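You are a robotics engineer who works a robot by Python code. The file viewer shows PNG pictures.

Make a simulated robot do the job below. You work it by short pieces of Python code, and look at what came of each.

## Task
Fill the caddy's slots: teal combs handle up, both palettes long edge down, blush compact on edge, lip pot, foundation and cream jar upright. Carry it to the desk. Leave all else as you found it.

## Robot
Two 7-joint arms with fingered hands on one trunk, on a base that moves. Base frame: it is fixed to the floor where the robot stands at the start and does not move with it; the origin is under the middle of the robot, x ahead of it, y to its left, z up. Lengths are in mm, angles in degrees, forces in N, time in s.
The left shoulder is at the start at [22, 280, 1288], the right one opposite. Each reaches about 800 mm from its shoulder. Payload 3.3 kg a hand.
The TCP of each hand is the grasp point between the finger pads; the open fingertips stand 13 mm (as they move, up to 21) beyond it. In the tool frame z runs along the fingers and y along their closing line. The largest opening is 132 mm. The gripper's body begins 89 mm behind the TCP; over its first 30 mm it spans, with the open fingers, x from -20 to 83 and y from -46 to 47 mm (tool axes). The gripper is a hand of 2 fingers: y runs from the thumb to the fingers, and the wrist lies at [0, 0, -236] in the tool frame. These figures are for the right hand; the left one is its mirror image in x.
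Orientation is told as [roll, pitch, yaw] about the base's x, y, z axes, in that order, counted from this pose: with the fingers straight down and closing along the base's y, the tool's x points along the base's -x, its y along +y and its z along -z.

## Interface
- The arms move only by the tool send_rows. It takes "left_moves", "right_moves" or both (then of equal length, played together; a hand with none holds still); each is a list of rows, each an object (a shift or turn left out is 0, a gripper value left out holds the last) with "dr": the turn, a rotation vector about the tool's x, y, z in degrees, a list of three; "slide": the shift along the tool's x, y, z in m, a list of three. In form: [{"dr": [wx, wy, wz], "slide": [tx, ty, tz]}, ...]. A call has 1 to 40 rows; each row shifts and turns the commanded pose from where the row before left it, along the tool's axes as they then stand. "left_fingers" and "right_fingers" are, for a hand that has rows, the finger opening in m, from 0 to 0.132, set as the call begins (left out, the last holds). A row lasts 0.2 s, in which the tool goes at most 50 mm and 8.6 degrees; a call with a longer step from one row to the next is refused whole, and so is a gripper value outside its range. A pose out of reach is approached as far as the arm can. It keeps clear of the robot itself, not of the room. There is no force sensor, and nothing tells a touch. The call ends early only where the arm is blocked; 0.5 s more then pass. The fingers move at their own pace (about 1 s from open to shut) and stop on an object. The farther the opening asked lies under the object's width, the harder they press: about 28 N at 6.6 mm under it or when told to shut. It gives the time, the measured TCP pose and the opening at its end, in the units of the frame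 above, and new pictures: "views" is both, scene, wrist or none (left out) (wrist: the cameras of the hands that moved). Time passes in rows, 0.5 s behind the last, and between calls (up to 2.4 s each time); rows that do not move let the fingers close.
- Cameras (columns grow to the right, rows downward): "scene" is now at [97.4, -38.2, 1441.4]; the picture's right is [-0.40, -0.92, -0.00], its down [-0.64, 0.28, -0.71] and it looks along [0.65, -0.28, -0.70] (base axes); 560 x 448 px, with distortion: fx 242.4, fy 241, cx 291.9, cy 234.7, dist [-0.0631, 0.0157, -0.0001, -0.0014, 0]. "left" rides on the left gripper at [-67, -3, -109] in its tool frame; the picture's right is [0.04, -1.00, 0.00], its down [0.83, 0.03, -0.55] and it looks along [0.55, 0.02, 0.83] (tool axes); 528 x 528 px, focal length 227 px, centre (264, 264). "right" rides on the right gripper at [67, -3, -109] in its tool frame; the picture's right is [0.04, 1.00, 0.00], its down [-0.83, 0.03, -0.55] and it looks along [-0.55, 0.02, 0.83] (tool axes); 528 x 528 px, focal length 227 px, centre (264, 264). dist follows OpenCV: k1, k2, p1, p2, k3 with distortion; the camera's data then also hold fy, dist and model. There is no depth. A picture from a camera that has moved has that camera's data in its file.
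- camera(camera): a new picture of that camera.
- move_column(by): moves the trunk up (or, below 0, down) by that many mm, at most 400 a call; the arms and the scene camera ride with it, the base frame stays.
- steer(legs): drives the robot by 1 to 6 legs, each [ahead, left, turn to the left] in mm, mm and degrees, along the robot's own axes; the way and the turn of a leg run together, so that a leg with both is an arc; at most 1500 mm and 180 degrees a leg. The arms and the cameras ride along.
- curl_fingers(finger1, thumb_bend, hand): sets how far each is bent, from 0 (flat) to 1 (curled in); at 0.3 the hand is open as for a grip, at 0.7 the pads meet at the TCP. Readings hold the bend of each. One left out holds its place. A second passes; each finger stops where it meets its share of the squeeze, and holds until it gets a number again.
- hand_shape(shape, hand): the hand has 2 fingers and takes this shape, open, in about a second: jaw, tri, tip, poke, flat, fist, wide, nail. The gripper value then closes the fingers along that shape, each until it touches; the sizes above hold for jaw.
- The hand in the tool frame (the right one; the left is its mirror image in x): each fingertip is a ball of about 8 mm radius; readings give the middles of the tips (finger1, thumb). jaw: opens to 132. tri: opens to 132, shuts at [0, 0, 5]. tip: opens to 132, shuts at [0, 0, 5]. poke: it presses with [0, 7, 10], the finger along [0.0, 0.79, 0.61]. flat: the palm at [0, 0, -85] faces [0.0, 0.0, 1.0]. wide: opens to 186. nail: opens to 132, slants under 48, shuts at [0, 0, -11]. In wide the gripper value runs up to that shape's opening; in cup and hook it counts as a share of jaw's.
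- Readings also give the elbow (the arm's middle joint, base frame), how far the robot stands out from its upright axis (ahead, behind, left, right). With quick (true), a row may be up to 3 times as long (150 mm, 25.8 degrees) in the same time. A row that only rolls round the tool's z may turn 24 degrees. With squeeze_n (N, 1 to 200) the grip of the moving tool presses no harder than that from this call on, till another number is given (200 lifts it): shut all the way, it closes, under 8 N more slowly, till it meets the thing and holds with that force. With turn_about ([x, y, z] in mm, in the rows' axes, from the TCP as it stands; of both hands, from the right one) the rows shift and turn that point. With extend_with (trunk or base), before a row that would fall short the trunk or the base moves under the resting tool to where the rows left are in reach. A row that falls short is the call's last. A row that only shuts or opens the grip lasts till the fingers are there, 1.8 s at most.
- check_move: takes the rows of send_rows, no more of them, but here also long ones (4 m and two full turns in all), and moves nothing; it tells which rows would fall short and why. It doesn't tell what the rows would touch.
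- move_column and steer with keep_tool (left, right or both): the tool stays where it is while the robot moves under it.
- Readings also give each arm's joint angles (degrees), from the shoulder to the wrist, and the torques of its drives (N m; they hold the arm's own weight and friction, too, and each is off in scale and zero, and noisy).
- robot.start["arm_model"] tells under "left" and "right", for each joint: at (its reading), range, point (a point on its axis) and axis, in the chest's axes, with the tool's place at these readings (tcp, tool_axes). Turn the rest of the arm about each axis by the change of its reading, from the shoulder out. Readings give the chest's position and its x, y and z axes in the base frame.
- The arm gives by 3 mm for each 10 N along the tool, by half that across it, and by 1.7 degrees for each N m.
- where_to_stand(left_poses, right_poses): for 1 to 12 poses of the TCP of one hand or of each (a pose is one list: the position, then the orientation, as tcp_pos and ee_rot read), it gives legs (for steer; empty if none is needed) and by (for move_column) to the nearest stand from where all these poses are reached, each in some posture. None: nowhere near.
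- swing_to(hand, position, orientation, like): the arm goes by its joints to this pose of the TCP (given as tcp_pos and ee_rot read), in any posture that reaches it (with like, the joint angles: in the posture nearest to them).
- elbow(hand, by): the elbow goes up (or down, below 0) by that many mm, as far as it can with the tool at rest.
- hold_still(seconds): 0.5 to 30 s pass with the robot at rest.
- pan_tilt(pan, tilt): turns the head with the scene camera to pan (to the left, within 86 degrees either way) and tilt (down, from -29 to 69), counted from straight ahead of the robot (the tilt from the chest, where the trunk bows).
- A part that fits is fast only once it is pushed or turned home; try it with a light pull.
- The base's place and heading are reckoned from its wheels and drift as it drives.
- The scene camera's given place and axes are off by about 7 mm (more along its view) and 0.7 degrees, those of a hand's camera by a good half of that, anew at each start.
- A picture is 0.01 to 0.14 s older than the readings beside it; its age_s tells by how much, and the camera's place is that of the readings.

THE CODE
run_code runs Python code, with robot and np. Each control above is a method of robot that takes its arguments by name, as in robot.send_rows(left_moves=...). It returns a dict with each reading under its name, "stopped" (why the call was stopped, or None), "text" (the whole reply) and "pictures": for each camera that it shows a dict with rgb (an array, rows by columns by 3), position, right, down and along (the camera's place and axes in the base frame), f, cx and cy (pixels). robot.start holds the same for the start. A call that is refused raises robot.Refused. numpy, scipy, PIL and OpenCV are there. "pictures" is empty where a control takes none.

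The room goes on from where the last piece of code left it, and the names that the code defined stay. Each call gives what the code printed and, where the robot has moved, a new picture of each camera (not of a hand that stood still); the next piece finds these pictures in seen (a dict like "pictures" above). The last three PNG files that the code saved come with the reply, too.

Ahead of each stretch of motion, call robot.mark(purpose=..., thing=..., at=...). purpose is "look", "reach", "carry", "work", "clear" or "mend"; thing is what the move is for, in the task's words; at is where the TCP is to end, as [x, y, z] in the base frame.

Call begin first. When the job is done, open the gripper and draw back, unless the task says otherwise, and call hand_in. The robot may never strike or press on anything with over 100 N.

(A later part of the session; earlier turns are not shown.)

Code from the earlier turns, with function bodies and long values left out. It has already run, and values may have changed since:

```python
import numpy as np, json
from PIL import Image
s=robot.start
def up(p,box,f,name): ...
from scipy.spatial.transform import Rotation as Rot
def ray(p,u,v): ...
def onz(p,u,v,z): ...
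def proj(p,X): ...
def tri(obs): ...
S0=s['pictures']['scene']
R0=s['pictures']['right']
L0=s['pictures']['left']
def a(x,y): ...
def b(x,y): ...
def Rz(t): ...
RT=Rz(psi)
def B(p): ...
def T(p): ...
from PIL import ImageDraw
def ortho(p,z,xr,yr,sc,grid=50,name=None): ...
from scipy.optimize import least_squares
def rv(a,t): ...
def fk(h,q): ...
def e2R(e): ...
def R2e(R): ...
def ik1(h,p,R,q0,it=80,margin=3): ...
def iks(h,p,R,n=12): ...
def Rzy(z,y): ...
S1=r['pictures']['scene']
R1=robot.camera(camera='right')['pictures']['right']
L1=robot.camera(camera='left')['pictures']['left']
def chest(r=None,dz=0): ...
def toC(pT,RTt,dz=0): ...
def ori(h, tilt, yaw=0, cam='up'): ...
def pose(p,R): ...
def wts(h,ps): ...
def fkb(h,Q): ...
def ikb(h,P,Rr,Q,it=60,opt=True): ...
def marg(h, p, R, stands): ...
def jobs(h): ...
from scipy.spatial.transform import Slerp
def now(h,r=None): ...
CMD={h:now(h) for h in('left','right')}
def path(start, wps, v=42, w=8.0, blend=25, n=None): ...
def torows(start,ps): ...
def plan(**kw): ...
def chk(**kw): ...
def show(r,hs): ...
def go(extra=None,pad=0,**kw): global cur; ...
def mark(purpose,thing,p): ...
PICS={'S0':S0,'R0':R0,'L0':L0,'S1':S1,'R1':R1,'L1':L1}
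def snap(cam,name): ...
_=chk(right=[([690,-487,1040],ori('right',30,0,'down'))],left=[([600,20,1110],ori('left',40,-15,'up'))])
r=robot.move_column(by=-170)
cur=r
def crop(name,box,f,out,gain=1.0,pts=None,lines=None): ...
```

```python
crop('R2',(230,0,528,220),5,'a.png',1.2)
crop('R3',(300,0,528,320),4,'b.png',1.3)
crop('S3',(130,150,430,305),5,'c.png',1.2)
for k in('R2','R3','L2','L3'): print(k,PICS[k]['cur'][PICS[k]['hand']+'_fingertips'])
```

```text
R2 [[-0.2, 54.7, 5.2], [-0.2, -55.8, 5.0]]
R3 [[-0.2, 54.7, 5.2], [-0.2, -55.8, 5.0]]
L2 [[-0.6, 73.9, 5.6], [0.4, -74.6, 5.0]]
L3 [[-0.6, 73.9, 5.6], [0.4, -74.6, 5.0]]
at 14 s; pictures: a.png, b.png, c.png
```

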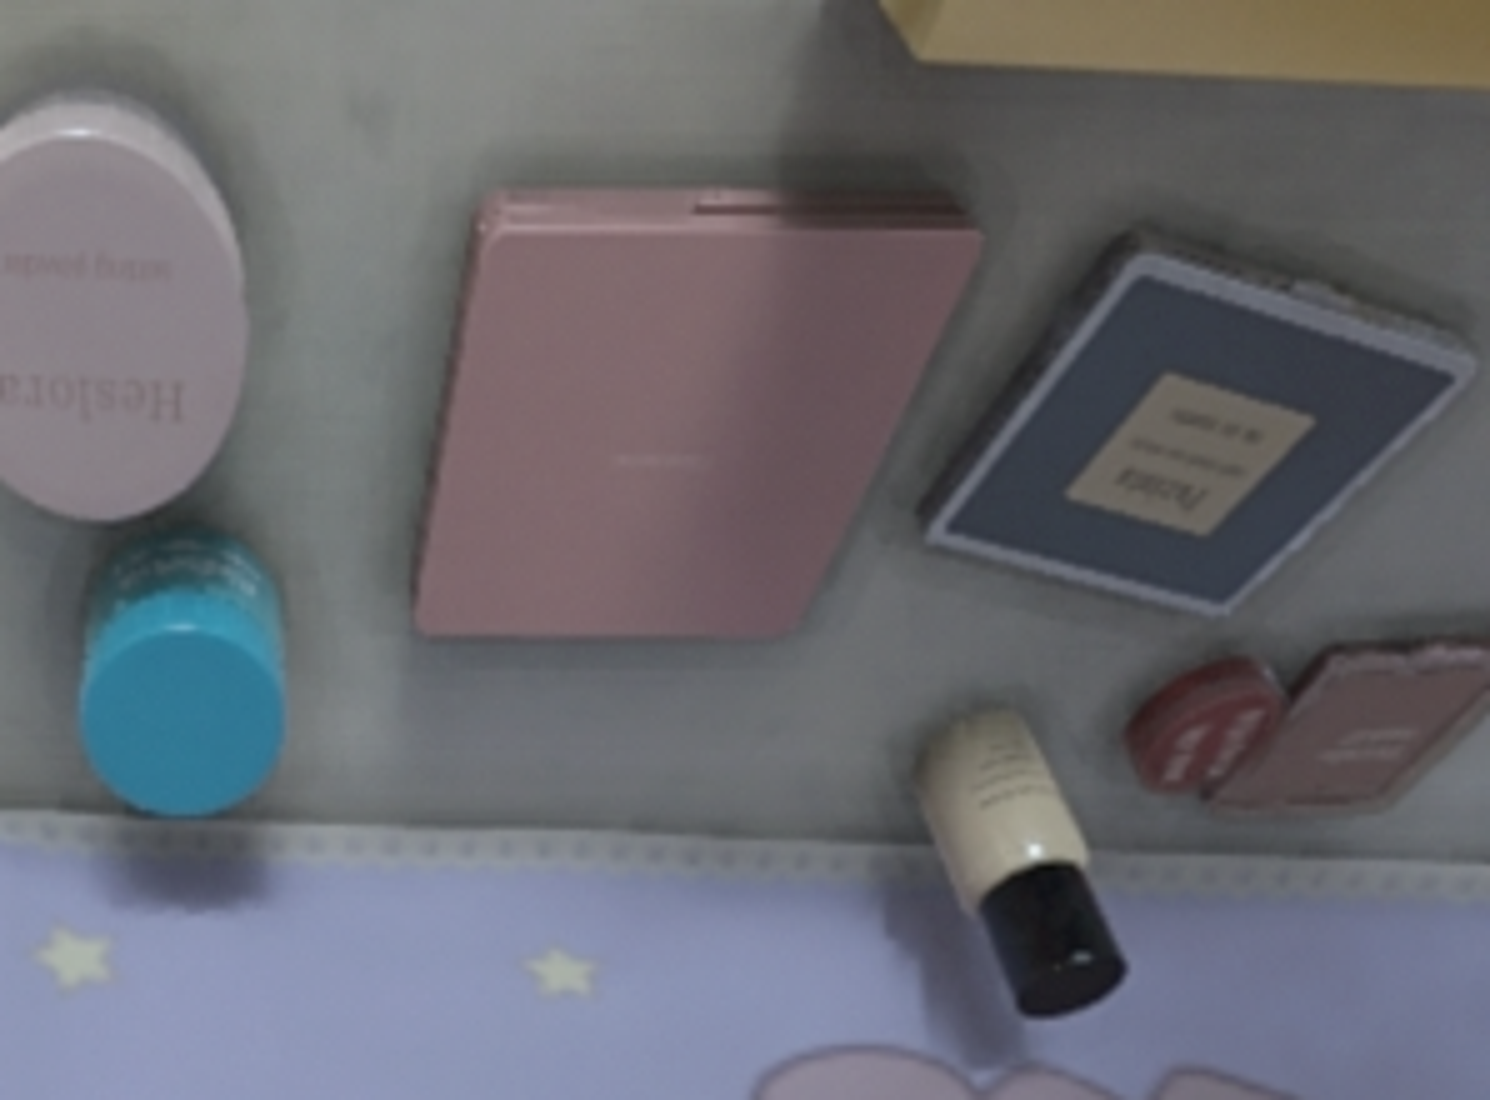

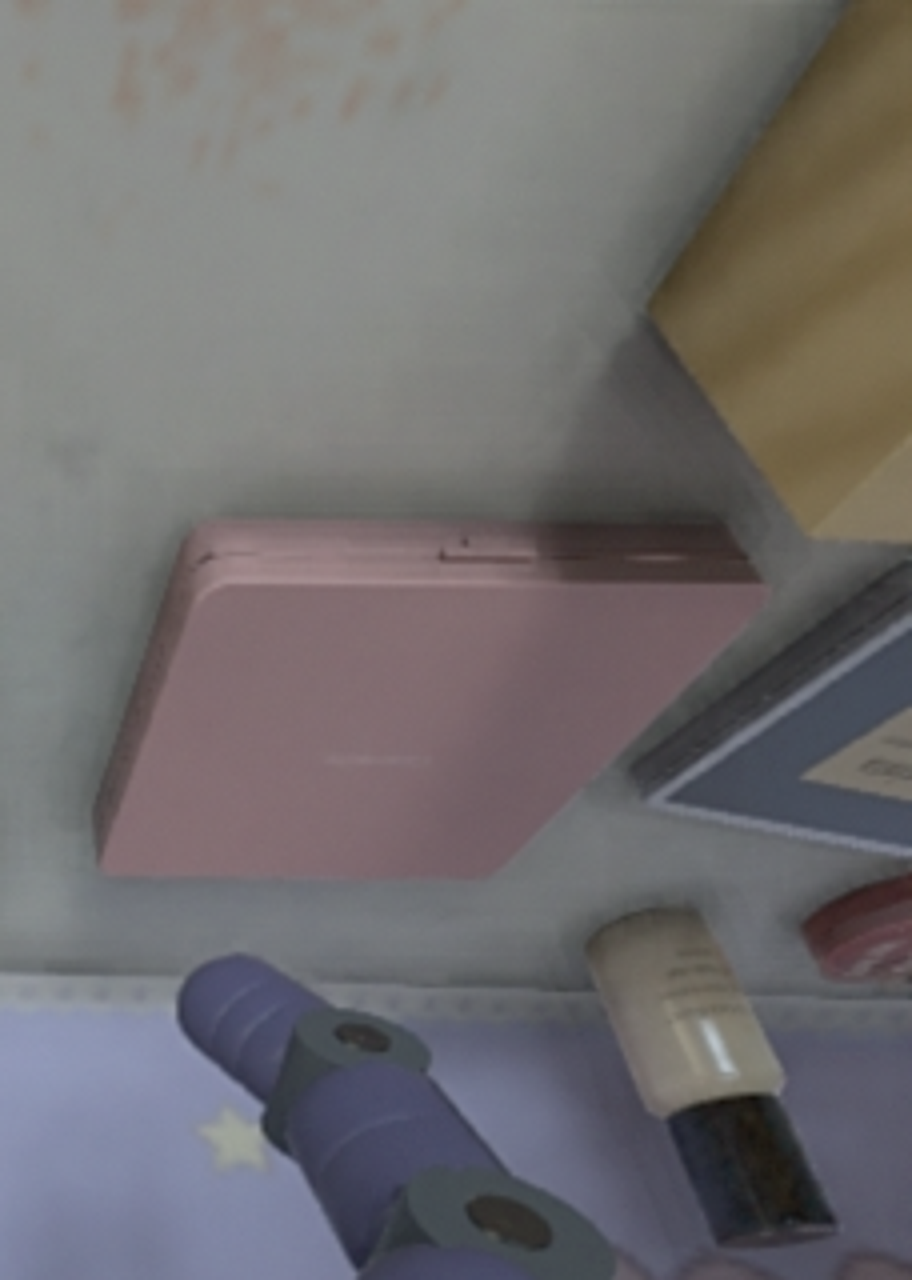

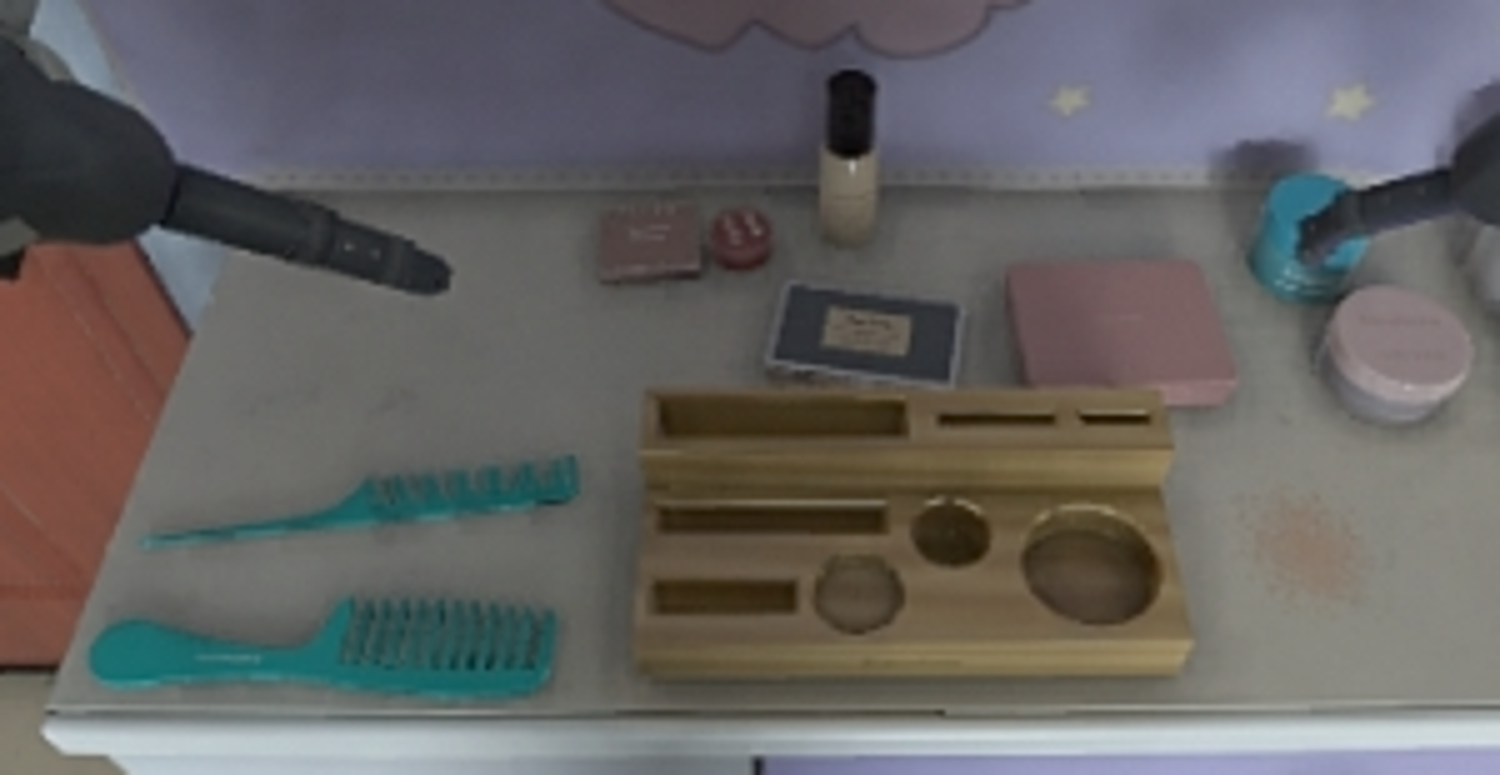

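```python
OBS={}
def add(name,org,f,**pts):
    for k,(x,y) in pts.items(): OBS.setdefault(name,{})[k]=(org[0]+x/f-.5,org[1]+y/f-.5)
add('L1',(40,0),4,cFL=(674,470),cFR=(1258,437),cML=(637,209),cMR=(1293,168),uFL=(617,190),uFR=(1326,138),uBL=(591,33),tail=(57,300))
add('L2',(270,80),5,cFL=(392,1055),cFR=(993,873),uFR=(988,655),uBR=(956,560),uBL=(325,757),uFL=(352,856),bBL=(290,785),lTL=(421,490),lTR=(534,474),lBR=(542,540),lBL=(432,557),nTL=(361,466),nTR=(586,432),nBR=(605,569),nBL=(379,598),lip=(268,389),cap=(493,155),jar=(1113,124),st1=(735,15),ptx=(810,402))
add('L3',(270,20),4,uBL=(443,735),bBL=(356,786),lTL=(531,420),lTR=(672,403),lBR=(683,485),lBL=(544,504),nTL=(454,391),nTR=(737,349),nBR=(759,516),nBL=(476,556),lip=(339,294))
add('S2',(170,190),6,uBL=(572,427),uBR=(1071,423),uFL=(569,490),uFR=(1078,486),cFL=(561,678),cFR=(1092,677),bFL=(567,700),bFR=(1082,700),lTL=(746,317),lTR=(830,324),lBR=(826,373),lBL=(741,365),lip=(661,236),cap=(772,104),jar=(1240,221),st1=(992,101),st2=(1273,101),tail=(82,566))
add('S3',(130,150),5,uBL=(646,390),uBR=(1158,391),uFL=(641,451),uFR=(1174,449),cFL=(633,642),cFR=(1195,642),bFL=(640,675),bFR=(1181,674),lTL=(827,305),lTR=(911,310),lBR=(907,356),lBL=(821,348),lip=(741,229),st1=(1069,100),st2=(1350,101),tail=(140,545),ptx=(1120,318))
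add('S1',(165,205),6,cFL=(587,590),cFR=(1115,588),bFL=(594,611),bFR=(1108,610),uBL=(599,336),uBR=(1100,331),uFL=(596,399),uFR=(1105,395),jar=(1266,125))
add('R1',(240,190),5,bFR=(768,106),cFR=(815,148),bBR=(648,435),jar=(263,795),ptx=(592,637))
add('R2',(230,0),5,uBR=(918,61),lBR=(1166,372),lBL=(1317,419),lTL=(1207,537),lTR=(1064,496),nBR=(1142,274),nBL=(1458,375),nTL=(1222,603),nTR=(943,531),st1=(562,972),st2=(76,958),jar=(183,723),ptx=(656,461))
add('R3',(300,0),4,bBR=(650,308),uBR=(811,540),lTR=(800,778),nTR=(665,800),st1=(234,1139),ptx=(377,760))
add('R3',(150,130),5,st2=(440,762),jar=(574,568))
add('R0',(0,170),3,bFR=(432,111),cFR=(402,133),bFL=(884,279),cFL=(890,313),uBL=(800,492),uFL=(826,455),lBL=(637,466),lTL=(618,491),lTR=(556,466),lBR=(573,440))
for k in PICS: PICS[k].setdefault('hand',{'S':'scene','R':'right','L':'left'}[k[0]])
def camfix(p,m,e=None,g=None):
    # m: mount error in camera axes; e: per picture error (base axes); g: stand error (x,y,yaw)
    A=np.c_[p['right'],p['down'],p['along']];U,_,V=np.linalg.svd(A);A=U@V
    pos=np.array(p['position'])+A@m[:3];A=A@Rot.from_rotvec(m[3:6],degrees=True).as_matrix()
    if e is not None: pos=pos+e[:3];A=Rot.from_rotvec(e[3:],degrees=True).as_matrix()@A
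    if g is not None:
        G=Rz(np.radians(g[2]));c=B([600,-240,0]);pos=G@(pos-c)+c+B([g[0],g[1],0]);A=G@A
    q=dict(p);q.update(position=pos,right=A[:,0],down=A[:,1],along=A[:,2])
    if len(m)>6: q['f']=p['f']*(1+m[6]/100); q['fy']=p.get('fy',p['f'])*(1+m[6]/100)
    return q
def cad(c,loc):
    # caddy frame: origin front-left-bottom corner, a to the wall, b to the right
    loc=np.atleast_2d(np.array(loc,float));return (loc*[1,-1,1])@Rz(np.radians(c[2])).T+[c[0],c[1],c[3]]
def cadpts(c):
    L,D,d1,h1,h2=c[4:9]
    d=dict(bFL=(0,0,0),bFR=(0,L,0),bBL=(D,0,0),bBR=(D,L,0),cFL=(0,0,h1),cFR=(0,L,h1),cML=(d1,0,h1),cMR=(d1,L,h1),uFL=(d1,0,h2),uFR=(d1,L,h2),uBL=(D,0,h2),uBR=(D,L,h2))
    return {k:cad(c,v)[0] for k,v in d.items()}
c0=np.array([535,-110,0,738,250,125,88,32,65.])
def runBA(OBS):
    names=list(OBS);free=sorted({k for o in OBS.values() for k in o}-set(cadpts(c0)))
    X0=np.array([T(tri([(PICS[n],*OBS[n][k]) for n in names if k in OBS[n]])[0]) for k in free])
    def unpack(x):
        M={h:x[7*i:7*i+7] for i,h in enumerate(('left','right','scene'))};g=x[21:24];c=x[24:33]
        E=x[33:33+6*len(names)].reshape(-1,6);X=x[33+6*len(names):].reshape(-1,3);return M,g,c,E,X
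    def res(x,det=False):
        M,g,c,E,X=unpack(x);P=cadpts(c);P.update(zip(free,X));out=[];dd={}
        for n,e in zip(names,E):
            q=camfix(PICS[n],M[PICS[n]['hand']],e,g if n[1:]=='0' else None)
            r_=proj(q,B([P[k] for k in OBS[n]]))-np.array(list(OBS[n].values()));out.append(r_.ravel()/0.35);dd[n]=r_
        if det: return dd
        for h,sg in(('left',2.5),('right',2.5),('scene',5)): out.append(M[h]/np.array([sg]*3+[sg/9]*3+[.3]))
        out.append(g/[5,5,.6]);out.append((E/[.5,.5,.5,.1,.1,.1]).ravel())
        return np.concatenate(out)
    x0=np.r_[np.zeros(24),c0,np.zeros(6*len(names)),X0.ravel()]
    o=least_squares(res,x0,loss='soft_l1')
    M,g,c,E,X=unpack(o.x);sd=np.sqrt(np.diag(np.linalg.inv(o.jac.T@o.jac)))
    with np.printoptions(precision=2):
        print(M,'\ng',g,'\nc',c,'\nsd',sd[24:33])
        for n,e in zip(names,E): print(n,e,'rms',np.sqrt((res(o.x,True)[n]**2).mean()).round(2))
    P=dict(zip(free,X));print(P)
    return M,g,c,dict(zip(names,E)),P
M,G0,CAD,E,PT=runBA(OBS)
```

```text
{'left': array([-1.52, -1.83,  1.15,  0.24,  0.11,  0.07,  0.06]), 'right': array([-0.82,  1.98, -4.88, -0.13,  0.15,  0.07,  0.22]), 'scene': array([ 0.35,  5.52,  3.24, -0.17,  0.46, -0.21,  0.02])} 
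g [-1.25  0.03  0.01] 
c [ 529.04 -121.21    0.06  758.3   242.91  118.73   81.9    29.03   58.42] 
sd [1.96 2.06 0.15 2.27 0.89 0.52 0.44 0.7  0.5 ]
L1 [-0.   -0.05 -0.03 -0.07 -0.   -0.02] rms 0.39
L2 [-0.02 -0.39  0.04 -0.03  0.02  0.03] rms 0.33
L3 [ 0.1   0.53 -0.06  0.04 -0.03  0.01] rms 0.22
S2 [-0.03  0.04 -0.01 -0.    0.02  0.04] rms 0.33
S3 [-0.04  0.06  0.03  0.02 -0.   -0.03] rms 0.39
S1 [ 0.06 -0.11 -0.06 -0.03 -0.   -0.02] rms 0.42
R1 [ 0.01  0.03 -0.1   0.01  0.03 -0.01] rms 0.31
R2 [-0.33  0.61 -0.    0.01  0.09  0.02] rms 0.25
R3 [ 0.22 -0.82  0.11 -0.02 -0.14 -0.01] rms 0.16
R0 [-0.01  0.    0.09  0.02 -0.02  0.  ] rms 0.4
{'cap': array([ 820.1, -220.8,  862.8]), 'jar': array([ 791. , -486.8,  802. ]), 'lBL': array([ 717.8, -204.5,  768.1]), 'lBR': array([ 710.1, -249.7,  768.2]), 'lTL': array([ 745.9, -208.6,  768.9]), 'lTR': array([ 737.8, -254.6,  768.6]), 'lip': array([ 803.8, -159.6,  772.3]), 'nBL': array([ 708. , -178.2,  767.7]), 'nBR': array([ 692.2, -270.2,  767.9]), 'nTL': array([ 763.4, -188.4,  767.7]), 'nTR': array([ 747.8, -280.7,  768.3]), 'ptx': array([ 731.2, -366.9,  774.6]), 'st1': array([ 868.1, -351.6,  816.8]), 'st2': array([ 869.1, -520.4,  817.9]), 'tail': array([599.9, 130.2, 756.1])}
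at 14 s; pictures: none, as the robot has not moved
```

```python
def fixed(n):
    p=PICS[n] if isinstance(n,str) else n
    return camfix(p,M[p['hand']],E.get(n) if isinstance(n,str) else None,G0 if isinstance(n,str) and n[1:]=='0' else None)
def toolpose(p):
    # tool pose that goes with the picture (base frame)
    h=p['hand'];return np.array(p['cur'][h+'_tcp_pos']),e2R(p['cur'][h+'_ee_rot'])
def ballsil(q,C,r,n=48):
    o=q['position'];d=C-o;D=np.linalg.norm(d);d/=D;u=np.cross(d,q['down']);u/=np.linalg.norm(u);v=np.cross(d,u)
    t=np.linspace(0,2*np.pi,n);rr=r*np.sqrt(1-r*r/D/D)
    return proj(q,C-d*r*r/D+rr*(np.cos(t)[:,None]*u+np.sin(t)[:,None]*v))
ims=[]
for n in('R1','R2','L2','L3'):
    p=PICS[n];P,R=toolpose(p);q=camfix(p,M[p['hand']])
    print(n,R.T@(p['position']-P))
    for t in p['cur'][p['hand']+'_fingertips']:
        C=P+R@np.array(t);uv=proj(q,C)[0].round().astype(int)
        ims.append(crop(n,(uv[0]-25,uv[1]-25,uv[0]+25,uv[1]+25),7,'x.png',1.3,lines=[ballsil(q,C,8)]))
def tile(ims,nc,out):
    w=max(i.width for i in ims);h=max(i.height for i in ims);W=Image.new('RGB',(w*nc,h*((len(ims)+nc-1)//nc)))
    for k,i in enumerate(ims): W.paste(i,(w*(k%nc),h*(k//nc)))
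    W.save(out)
tile(ims,4,'a.png')
import os; os.remove('x.png')
```

```text
R1 [  68.    -2.9 -108.3]
R2 [  66.    -3.8 -108.8]
L2 [ -65.8   -3.7 -108.8]
L3 [ -66.9   -3.8 -109.3]
at 14 s; pictures: a.png
```

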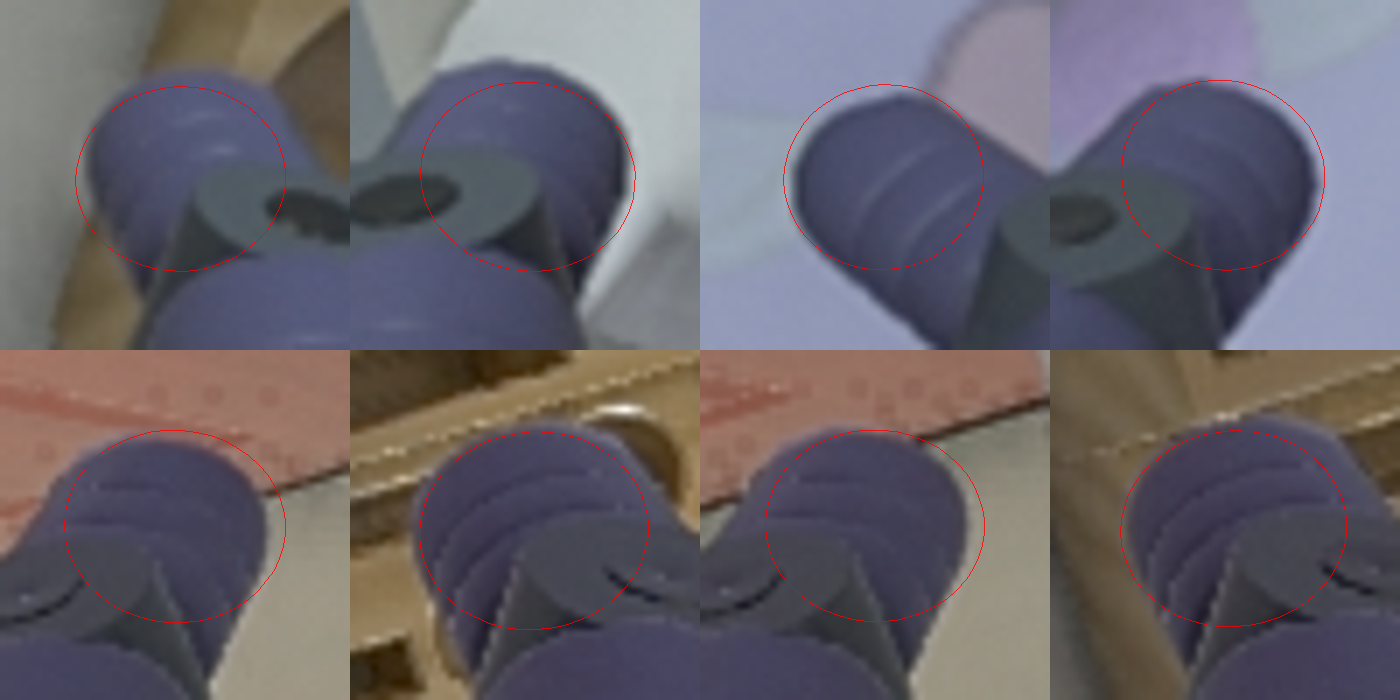

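```python
def orth(n,z,xr,yr,sc,grid=10,gain=1.3,name=None,lines=None):
    q=dict(fixed(n));q['rgb']=(255*(q['rgb']/255.)**(1/gain)).astype(np.uint8)
    im=ortho(q,z,xr,yr,sc,grid=0);d=ImageDraw.Draw(im,'RGBA')
    if grid:
        for x in range(int(np.ceil(xr[0]/grid))*grid,int(xr[1])+1,grid):
            r=(xr[1]-x)*sc; d.line([(0,r),(im.width,r)],fill=(0,255,255,35)); d.text((2,r-5),str(x),fill=(255,255,0,255))
        for y in range(int(np.ceil(yr[0]/grid))*grid,int(yr[1])+1,grid):
            c=(yr[1]-y)*sc; d.line([(c,0),(c,im.height)],fill=(0,255,255,35))
            if sc*grid>30 or y%(2*grid)==0: d.text((c-10,2),str(y),fill=(255,255,0,255))
    for L in lines or []: d.line([((yr[1]-p[1])*sc,(xr[1]-p[0])*sc) for p in L],fill=(255,0,0,220))
    if name: im.save(name)
    return im
h1=CAD[3]+CAD[7];h2=CAD[3]+CAD[8]
tile([orth(n,h1,(520,620),(-375,-110),5) for n in('L1','L3')],1,'a.png')
tile([orth(n,h2,(600,660),(-375,-110),5) for n in('L1','L2','L3','S3')],1,'b.png')
tile([orth(n,h1,(520,620),(-375,-110),5) for n in('L2','R1')],1,'c.png')
```

```text
at 14 s; pictures: a.png, b.png, c.png
```

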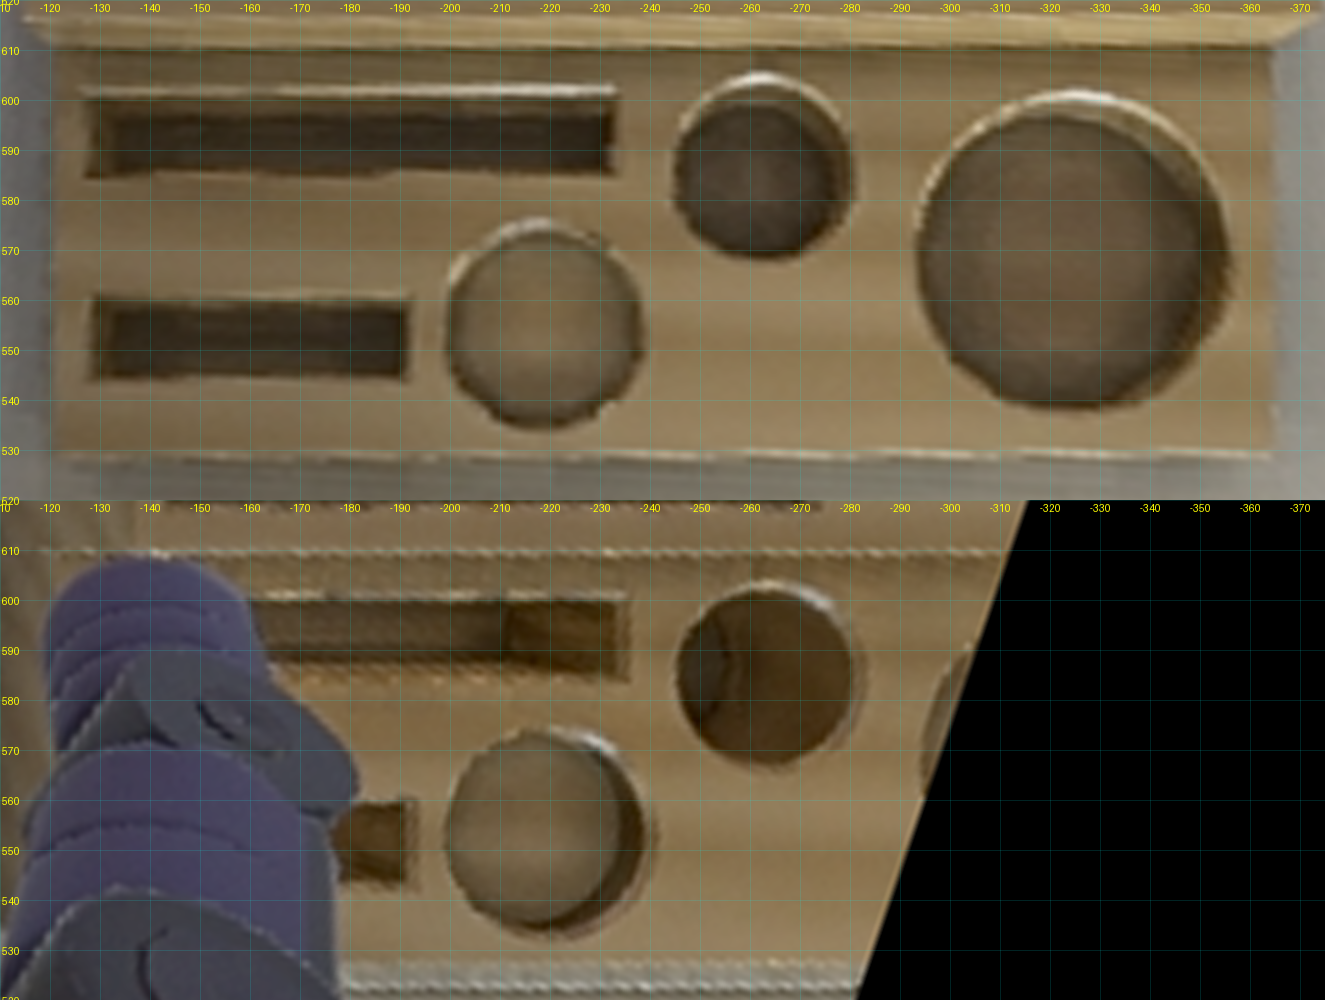

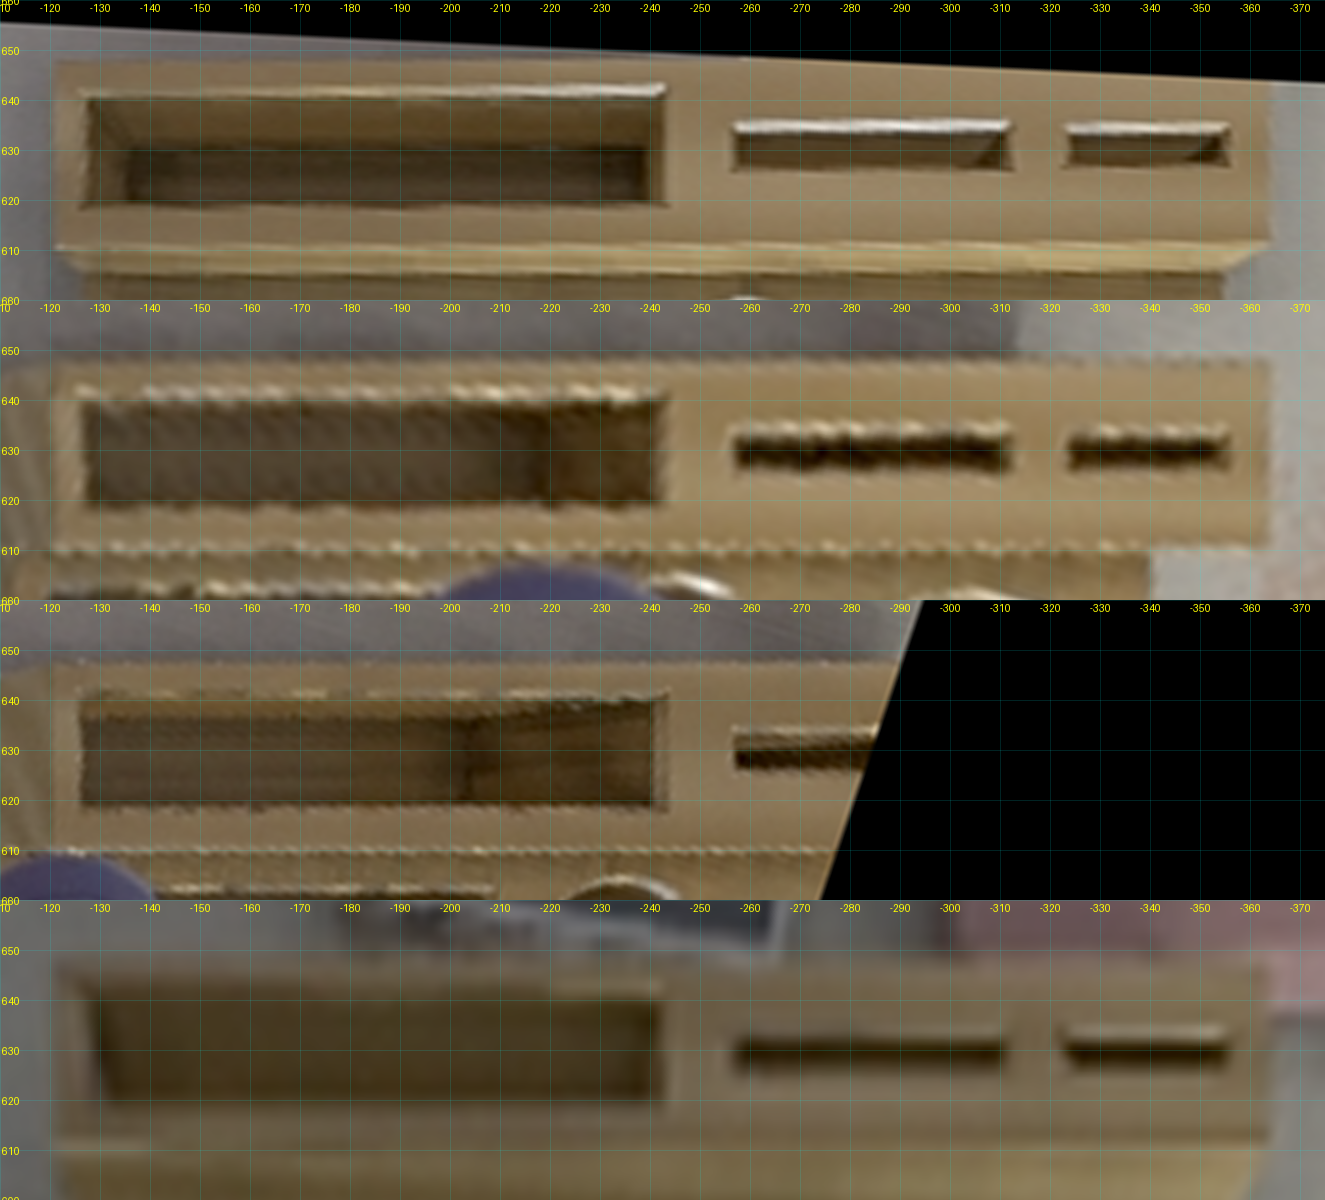

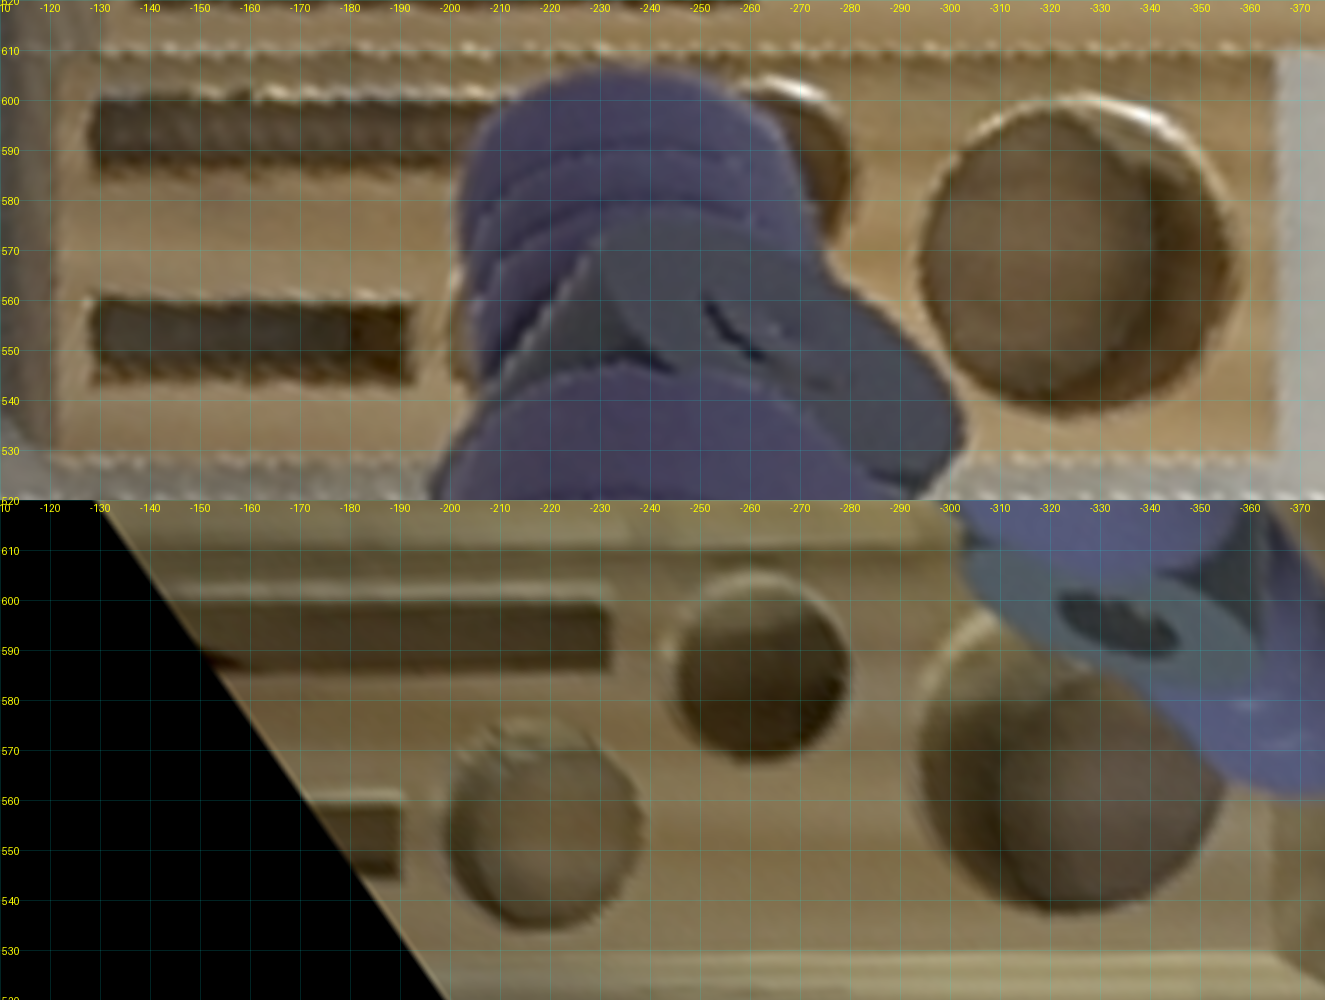

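```python
tile([orth(n,802,(750,830),(-530,-450),6) for n in('L2','R2','R3')]+[orth(n,757,(750,830),(-530,-450),6) for n in('L2','R2','R3')],3,'a.png')
tile([orth('L3',768,(675,875),(-310,-60),4),orth('L3',757,(675,875),(-310,-60),4)],1,'b.png')
tile([orth(n,774.6,(675,790),(-440,-290),4.5) for n in('L2','R2','R3','L3')],2,'c.png')
for n in('L1','L2','L3','R1','R2','R3'): print(n,T(fixed(n)['position']))
```

```text
L1 [ 528.  -213.5 1243.7]
L2 [ 614.5   16.9 1238.3]
L3 [ 613.7   18.2 1068.3]
R1 [ 417.7 -555.8 1074.6]
R2 [ 573.2 -492.3 1104.6]
R3 [ 574.2 -492.2  934.9]
at 14 s; pictures: a.png, b.png, c.png
```

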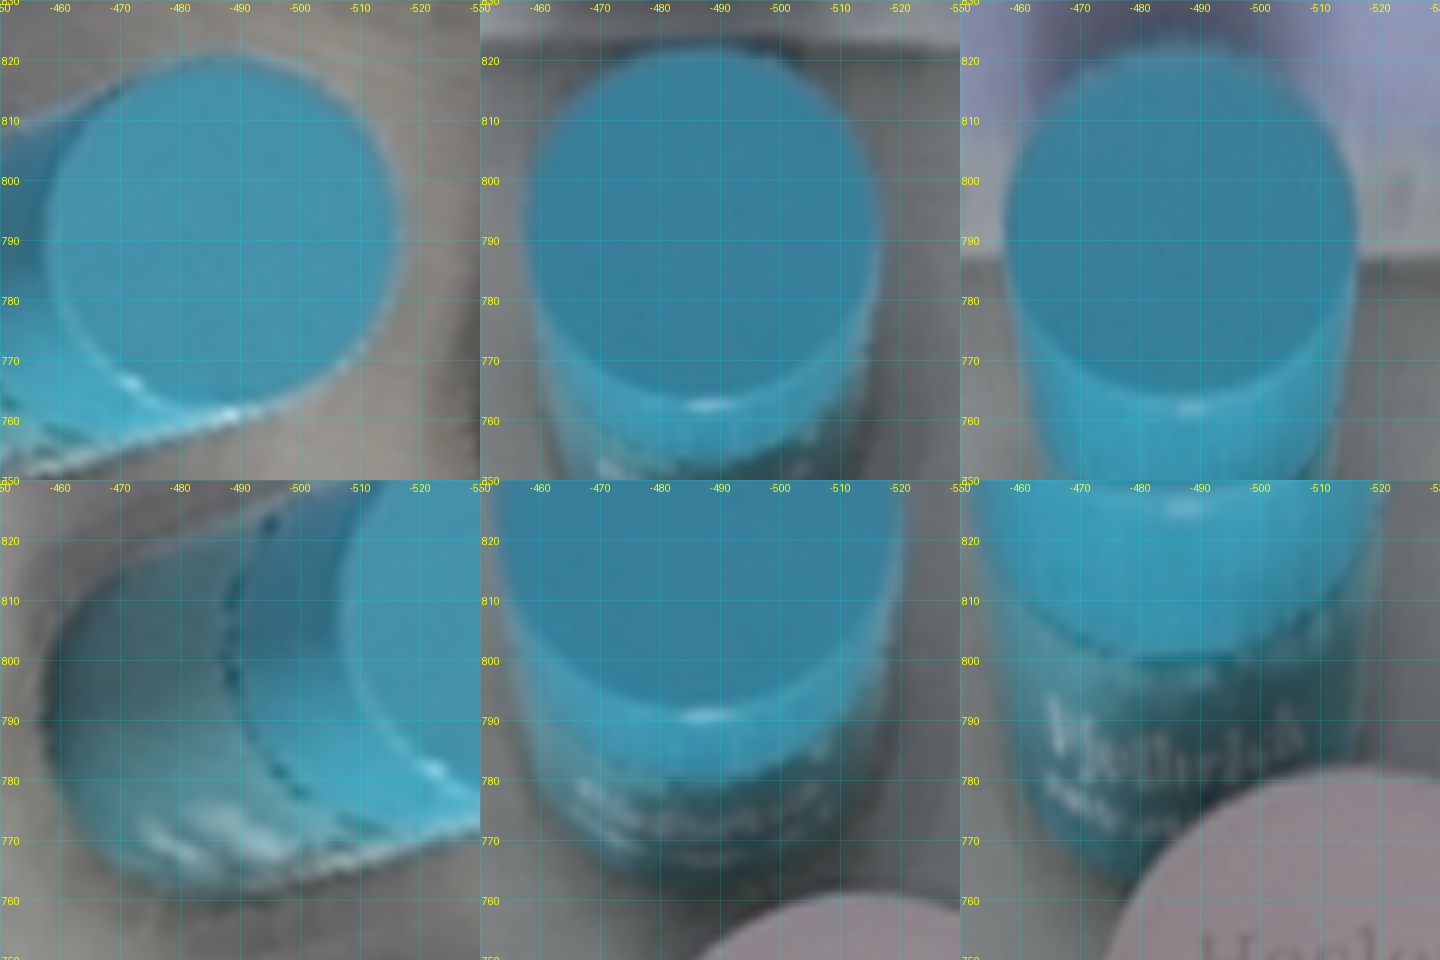

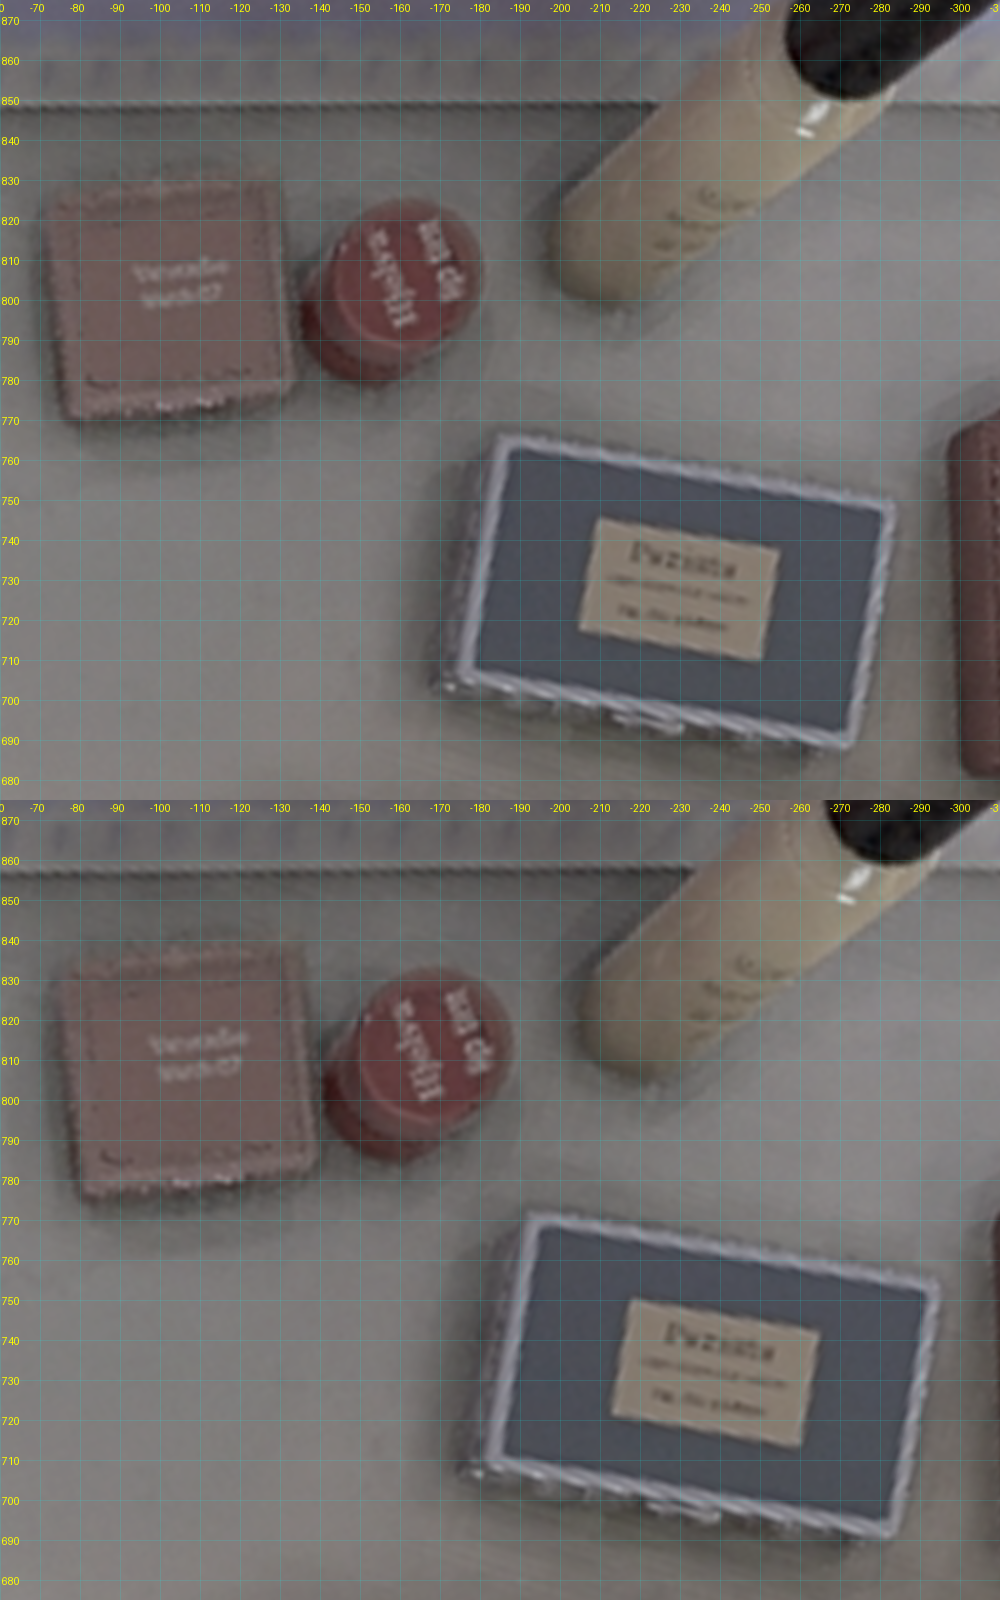

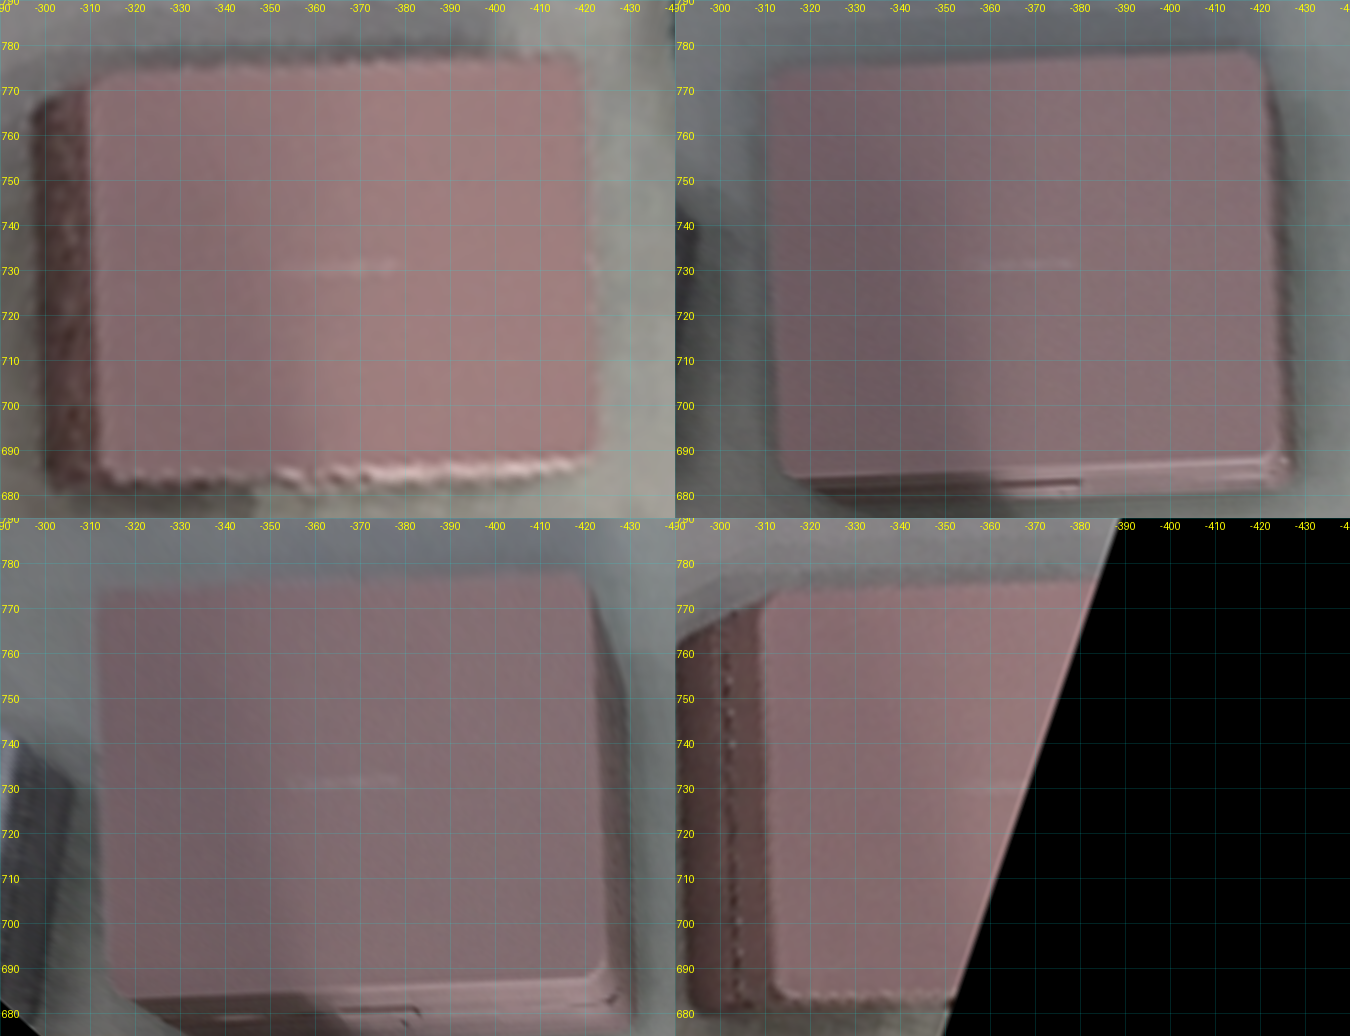

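```python
def camA(p):
    A=np.c_[p['right'],p['down'],p['along']];U,_,V=np.linalg.svd(A);return U@V
TC={}
def calTC(pr=False):
    for h in('left','right'):
        ts=[];Rs=[]
        for n,p in PICS.items():
            if p['hand']!=h: continue
            P,R=toolpose(p);ts.append(R.T@(p['position']-P));Rs.append(R.T@camA(p))
        Rm=Rot.from_matrix(np.array(Rs)).mean().as_matrix();TC[h]=(np.mean(ts,0),Rm)
        if pr:
            with np.printoptions(precision=2):
                print(h,np.array(ts),[Rot.from_matrix(Rm.T@R).as_rotvec(degrees=True) for R in Rs])
            with np.printoptions(precision=4): print(TC[h])
calTC(True)
def toolfromcam(p):
    t,Rm=TC[p['hand']];R=camA(p)@Rm.T;return T(p['position']-R@t),RT.T@R
for n in('R1','R2','R3','L1','L2','L3'):
    p,R=toolfromcam(PICS[n]); print(n,p,np.round(Rot.from_matrix(R@CMD[PICS[n]['hand']][1].T).as_rotvec(degrees=True),2))
```

```text
left [[ -66.71   -2.71 -107.22]
 [ -66.23   -2.97 -109.52]
 [ -65.84   -3.65 -108.77]
 [ -66.88   -3.76 -109.29]] [array([-0.01, -0.  , -0.04]), array([ 0.01,  0.09, -0.02]), array([ 0.04, -0.12, -0.01]), array([-0.04,  0.04,  0.07])]
(array([ -66.4155,   -3.2734, -108.7006]), array([[ 0.0405,  0.8329,  0.5519],
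       [-0.9992,  0.034 ,  0.0219],
       [-0.0005, -0.5524,  0.8336]]))
right [[  66.     -3.72 -108.52]
 [  67.97   -2.9  -108.3 ]
 [  65.96   -3.85 -108.77]
 [  66.65   -2.16 -107.2 ]] [array([0.17, 0.03, 0.01]), array([-0.01, -0.03,  0.03]), array([-0.1 , -0.01,  0.01]), array([-0.07,  0.02, -0.06])]
(array([  66.647 ,   -3.1564, -108.1955]), array([[ 0.0419, -0.8322, -0.5528],
       [ 0.9991,  0.0345,  0.0238],
       [-0.0008, -0.5533,  0.833 ]]))
R1 [ 485.3 -552.3  961.3] [-0.  30.  -0.3]
R2 [ 688.9 -489.2 1040. ] [ 0.1  0.1 -0.3]
R3 [ 688.8 -487.9  870.2] [ 0.1  0.1 -0.2]
L1 [ 460.5 -211.2 1137.1] [ 4.7 34.9 14.2]
L2 [ 620.4   17.5 1112.1] [ 0.1  0.1 -0.2]
L3 [619.7  17.6 942.2] [-0.1  0.2 -0.2]
at 14 s; pictures: none, as the robot has not moved
```

```python
def shiftcmd(h,dp,dr=(0,0,0)): CMD[h]=(CMD[h][0]+dp,Rot.from_rotvec(dr,degrees=True).as_matrix()@CMD[h][1])
shiftcmd('right',[-1.2,-1.5,0],[.1,.1,-.25]);shiftcmd('left',[0,-2.4,2.1],[0,.15,-.2])
def tcp(tip,R): return np.array(tip,float)-5*R[:,2]
def hsnap(h,name):
    p=snap(h,name);P,R=toolfromcam(p)
    print(name,'tool',P,'err',P-CMD[h][0],np.round(Rot.from_matrix(R@CMD[h][1].T).as_rotvec(degrees=True),2),'tips',cur[h+'_fingertips']);return p
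def grip(h,w,n=None,rows=1):
    global cur
    kw={h+'_moves':[{}]*rows,h+'_fingers':w}
    if n: kw['squeeze_n']=n
    cur=robot.send_rows(**kw);show(cur,[h])
Rj=ori('right',30,0,'down');g=tcp([791.5,-486.8,793.5],Rj)
mark('reach','cream jar',g)
go(right=[(g-45*Rj[:,2],Rj),(g,Rj,22)],extra=dict(right_fingers=0.080))
hsnap('right','R4')
def circ(c,r,n=60):
    t=np.linspace(0,2*np.pi,n);return np.c_[c[0]+r*np.cos(t),c[1]+r*np.sin(t),np.full(n,c[2])]
def over(n,lines,box,f,out,gain=1.3):
    q=fixed(n);return crop(n,box,f,out,gain,lines=[proj(q,B(L)) for L in lines])
over('R4',[circ([791.5,-486.8,802],29.25),circ([791.5,-486.8,757],29.25)],(130,130,400,340),4,'a.png')
```

```text
t 15.8 stopped None chest [ 194.4 -191.7 1118.2]
right p [ 789.8 -487.5  797.4] err [ 0.8 -0.7 -0.4] rot err [0.1 0.  0.5] w 79.5 q [ 86.  32. -88.  67. -59. -21.  29.] elbow [ 467. -601. 1086.]
R4 tool [ 789.8 -488.2  798.2] err [ 0.8 -1.4  0.4] [0.1 0.  0.2] tips [[0.1, 48.1, 6.0], [-0.7, -48.2, 5.8]]
at 16 s; pictures: scene, right, a.png
```

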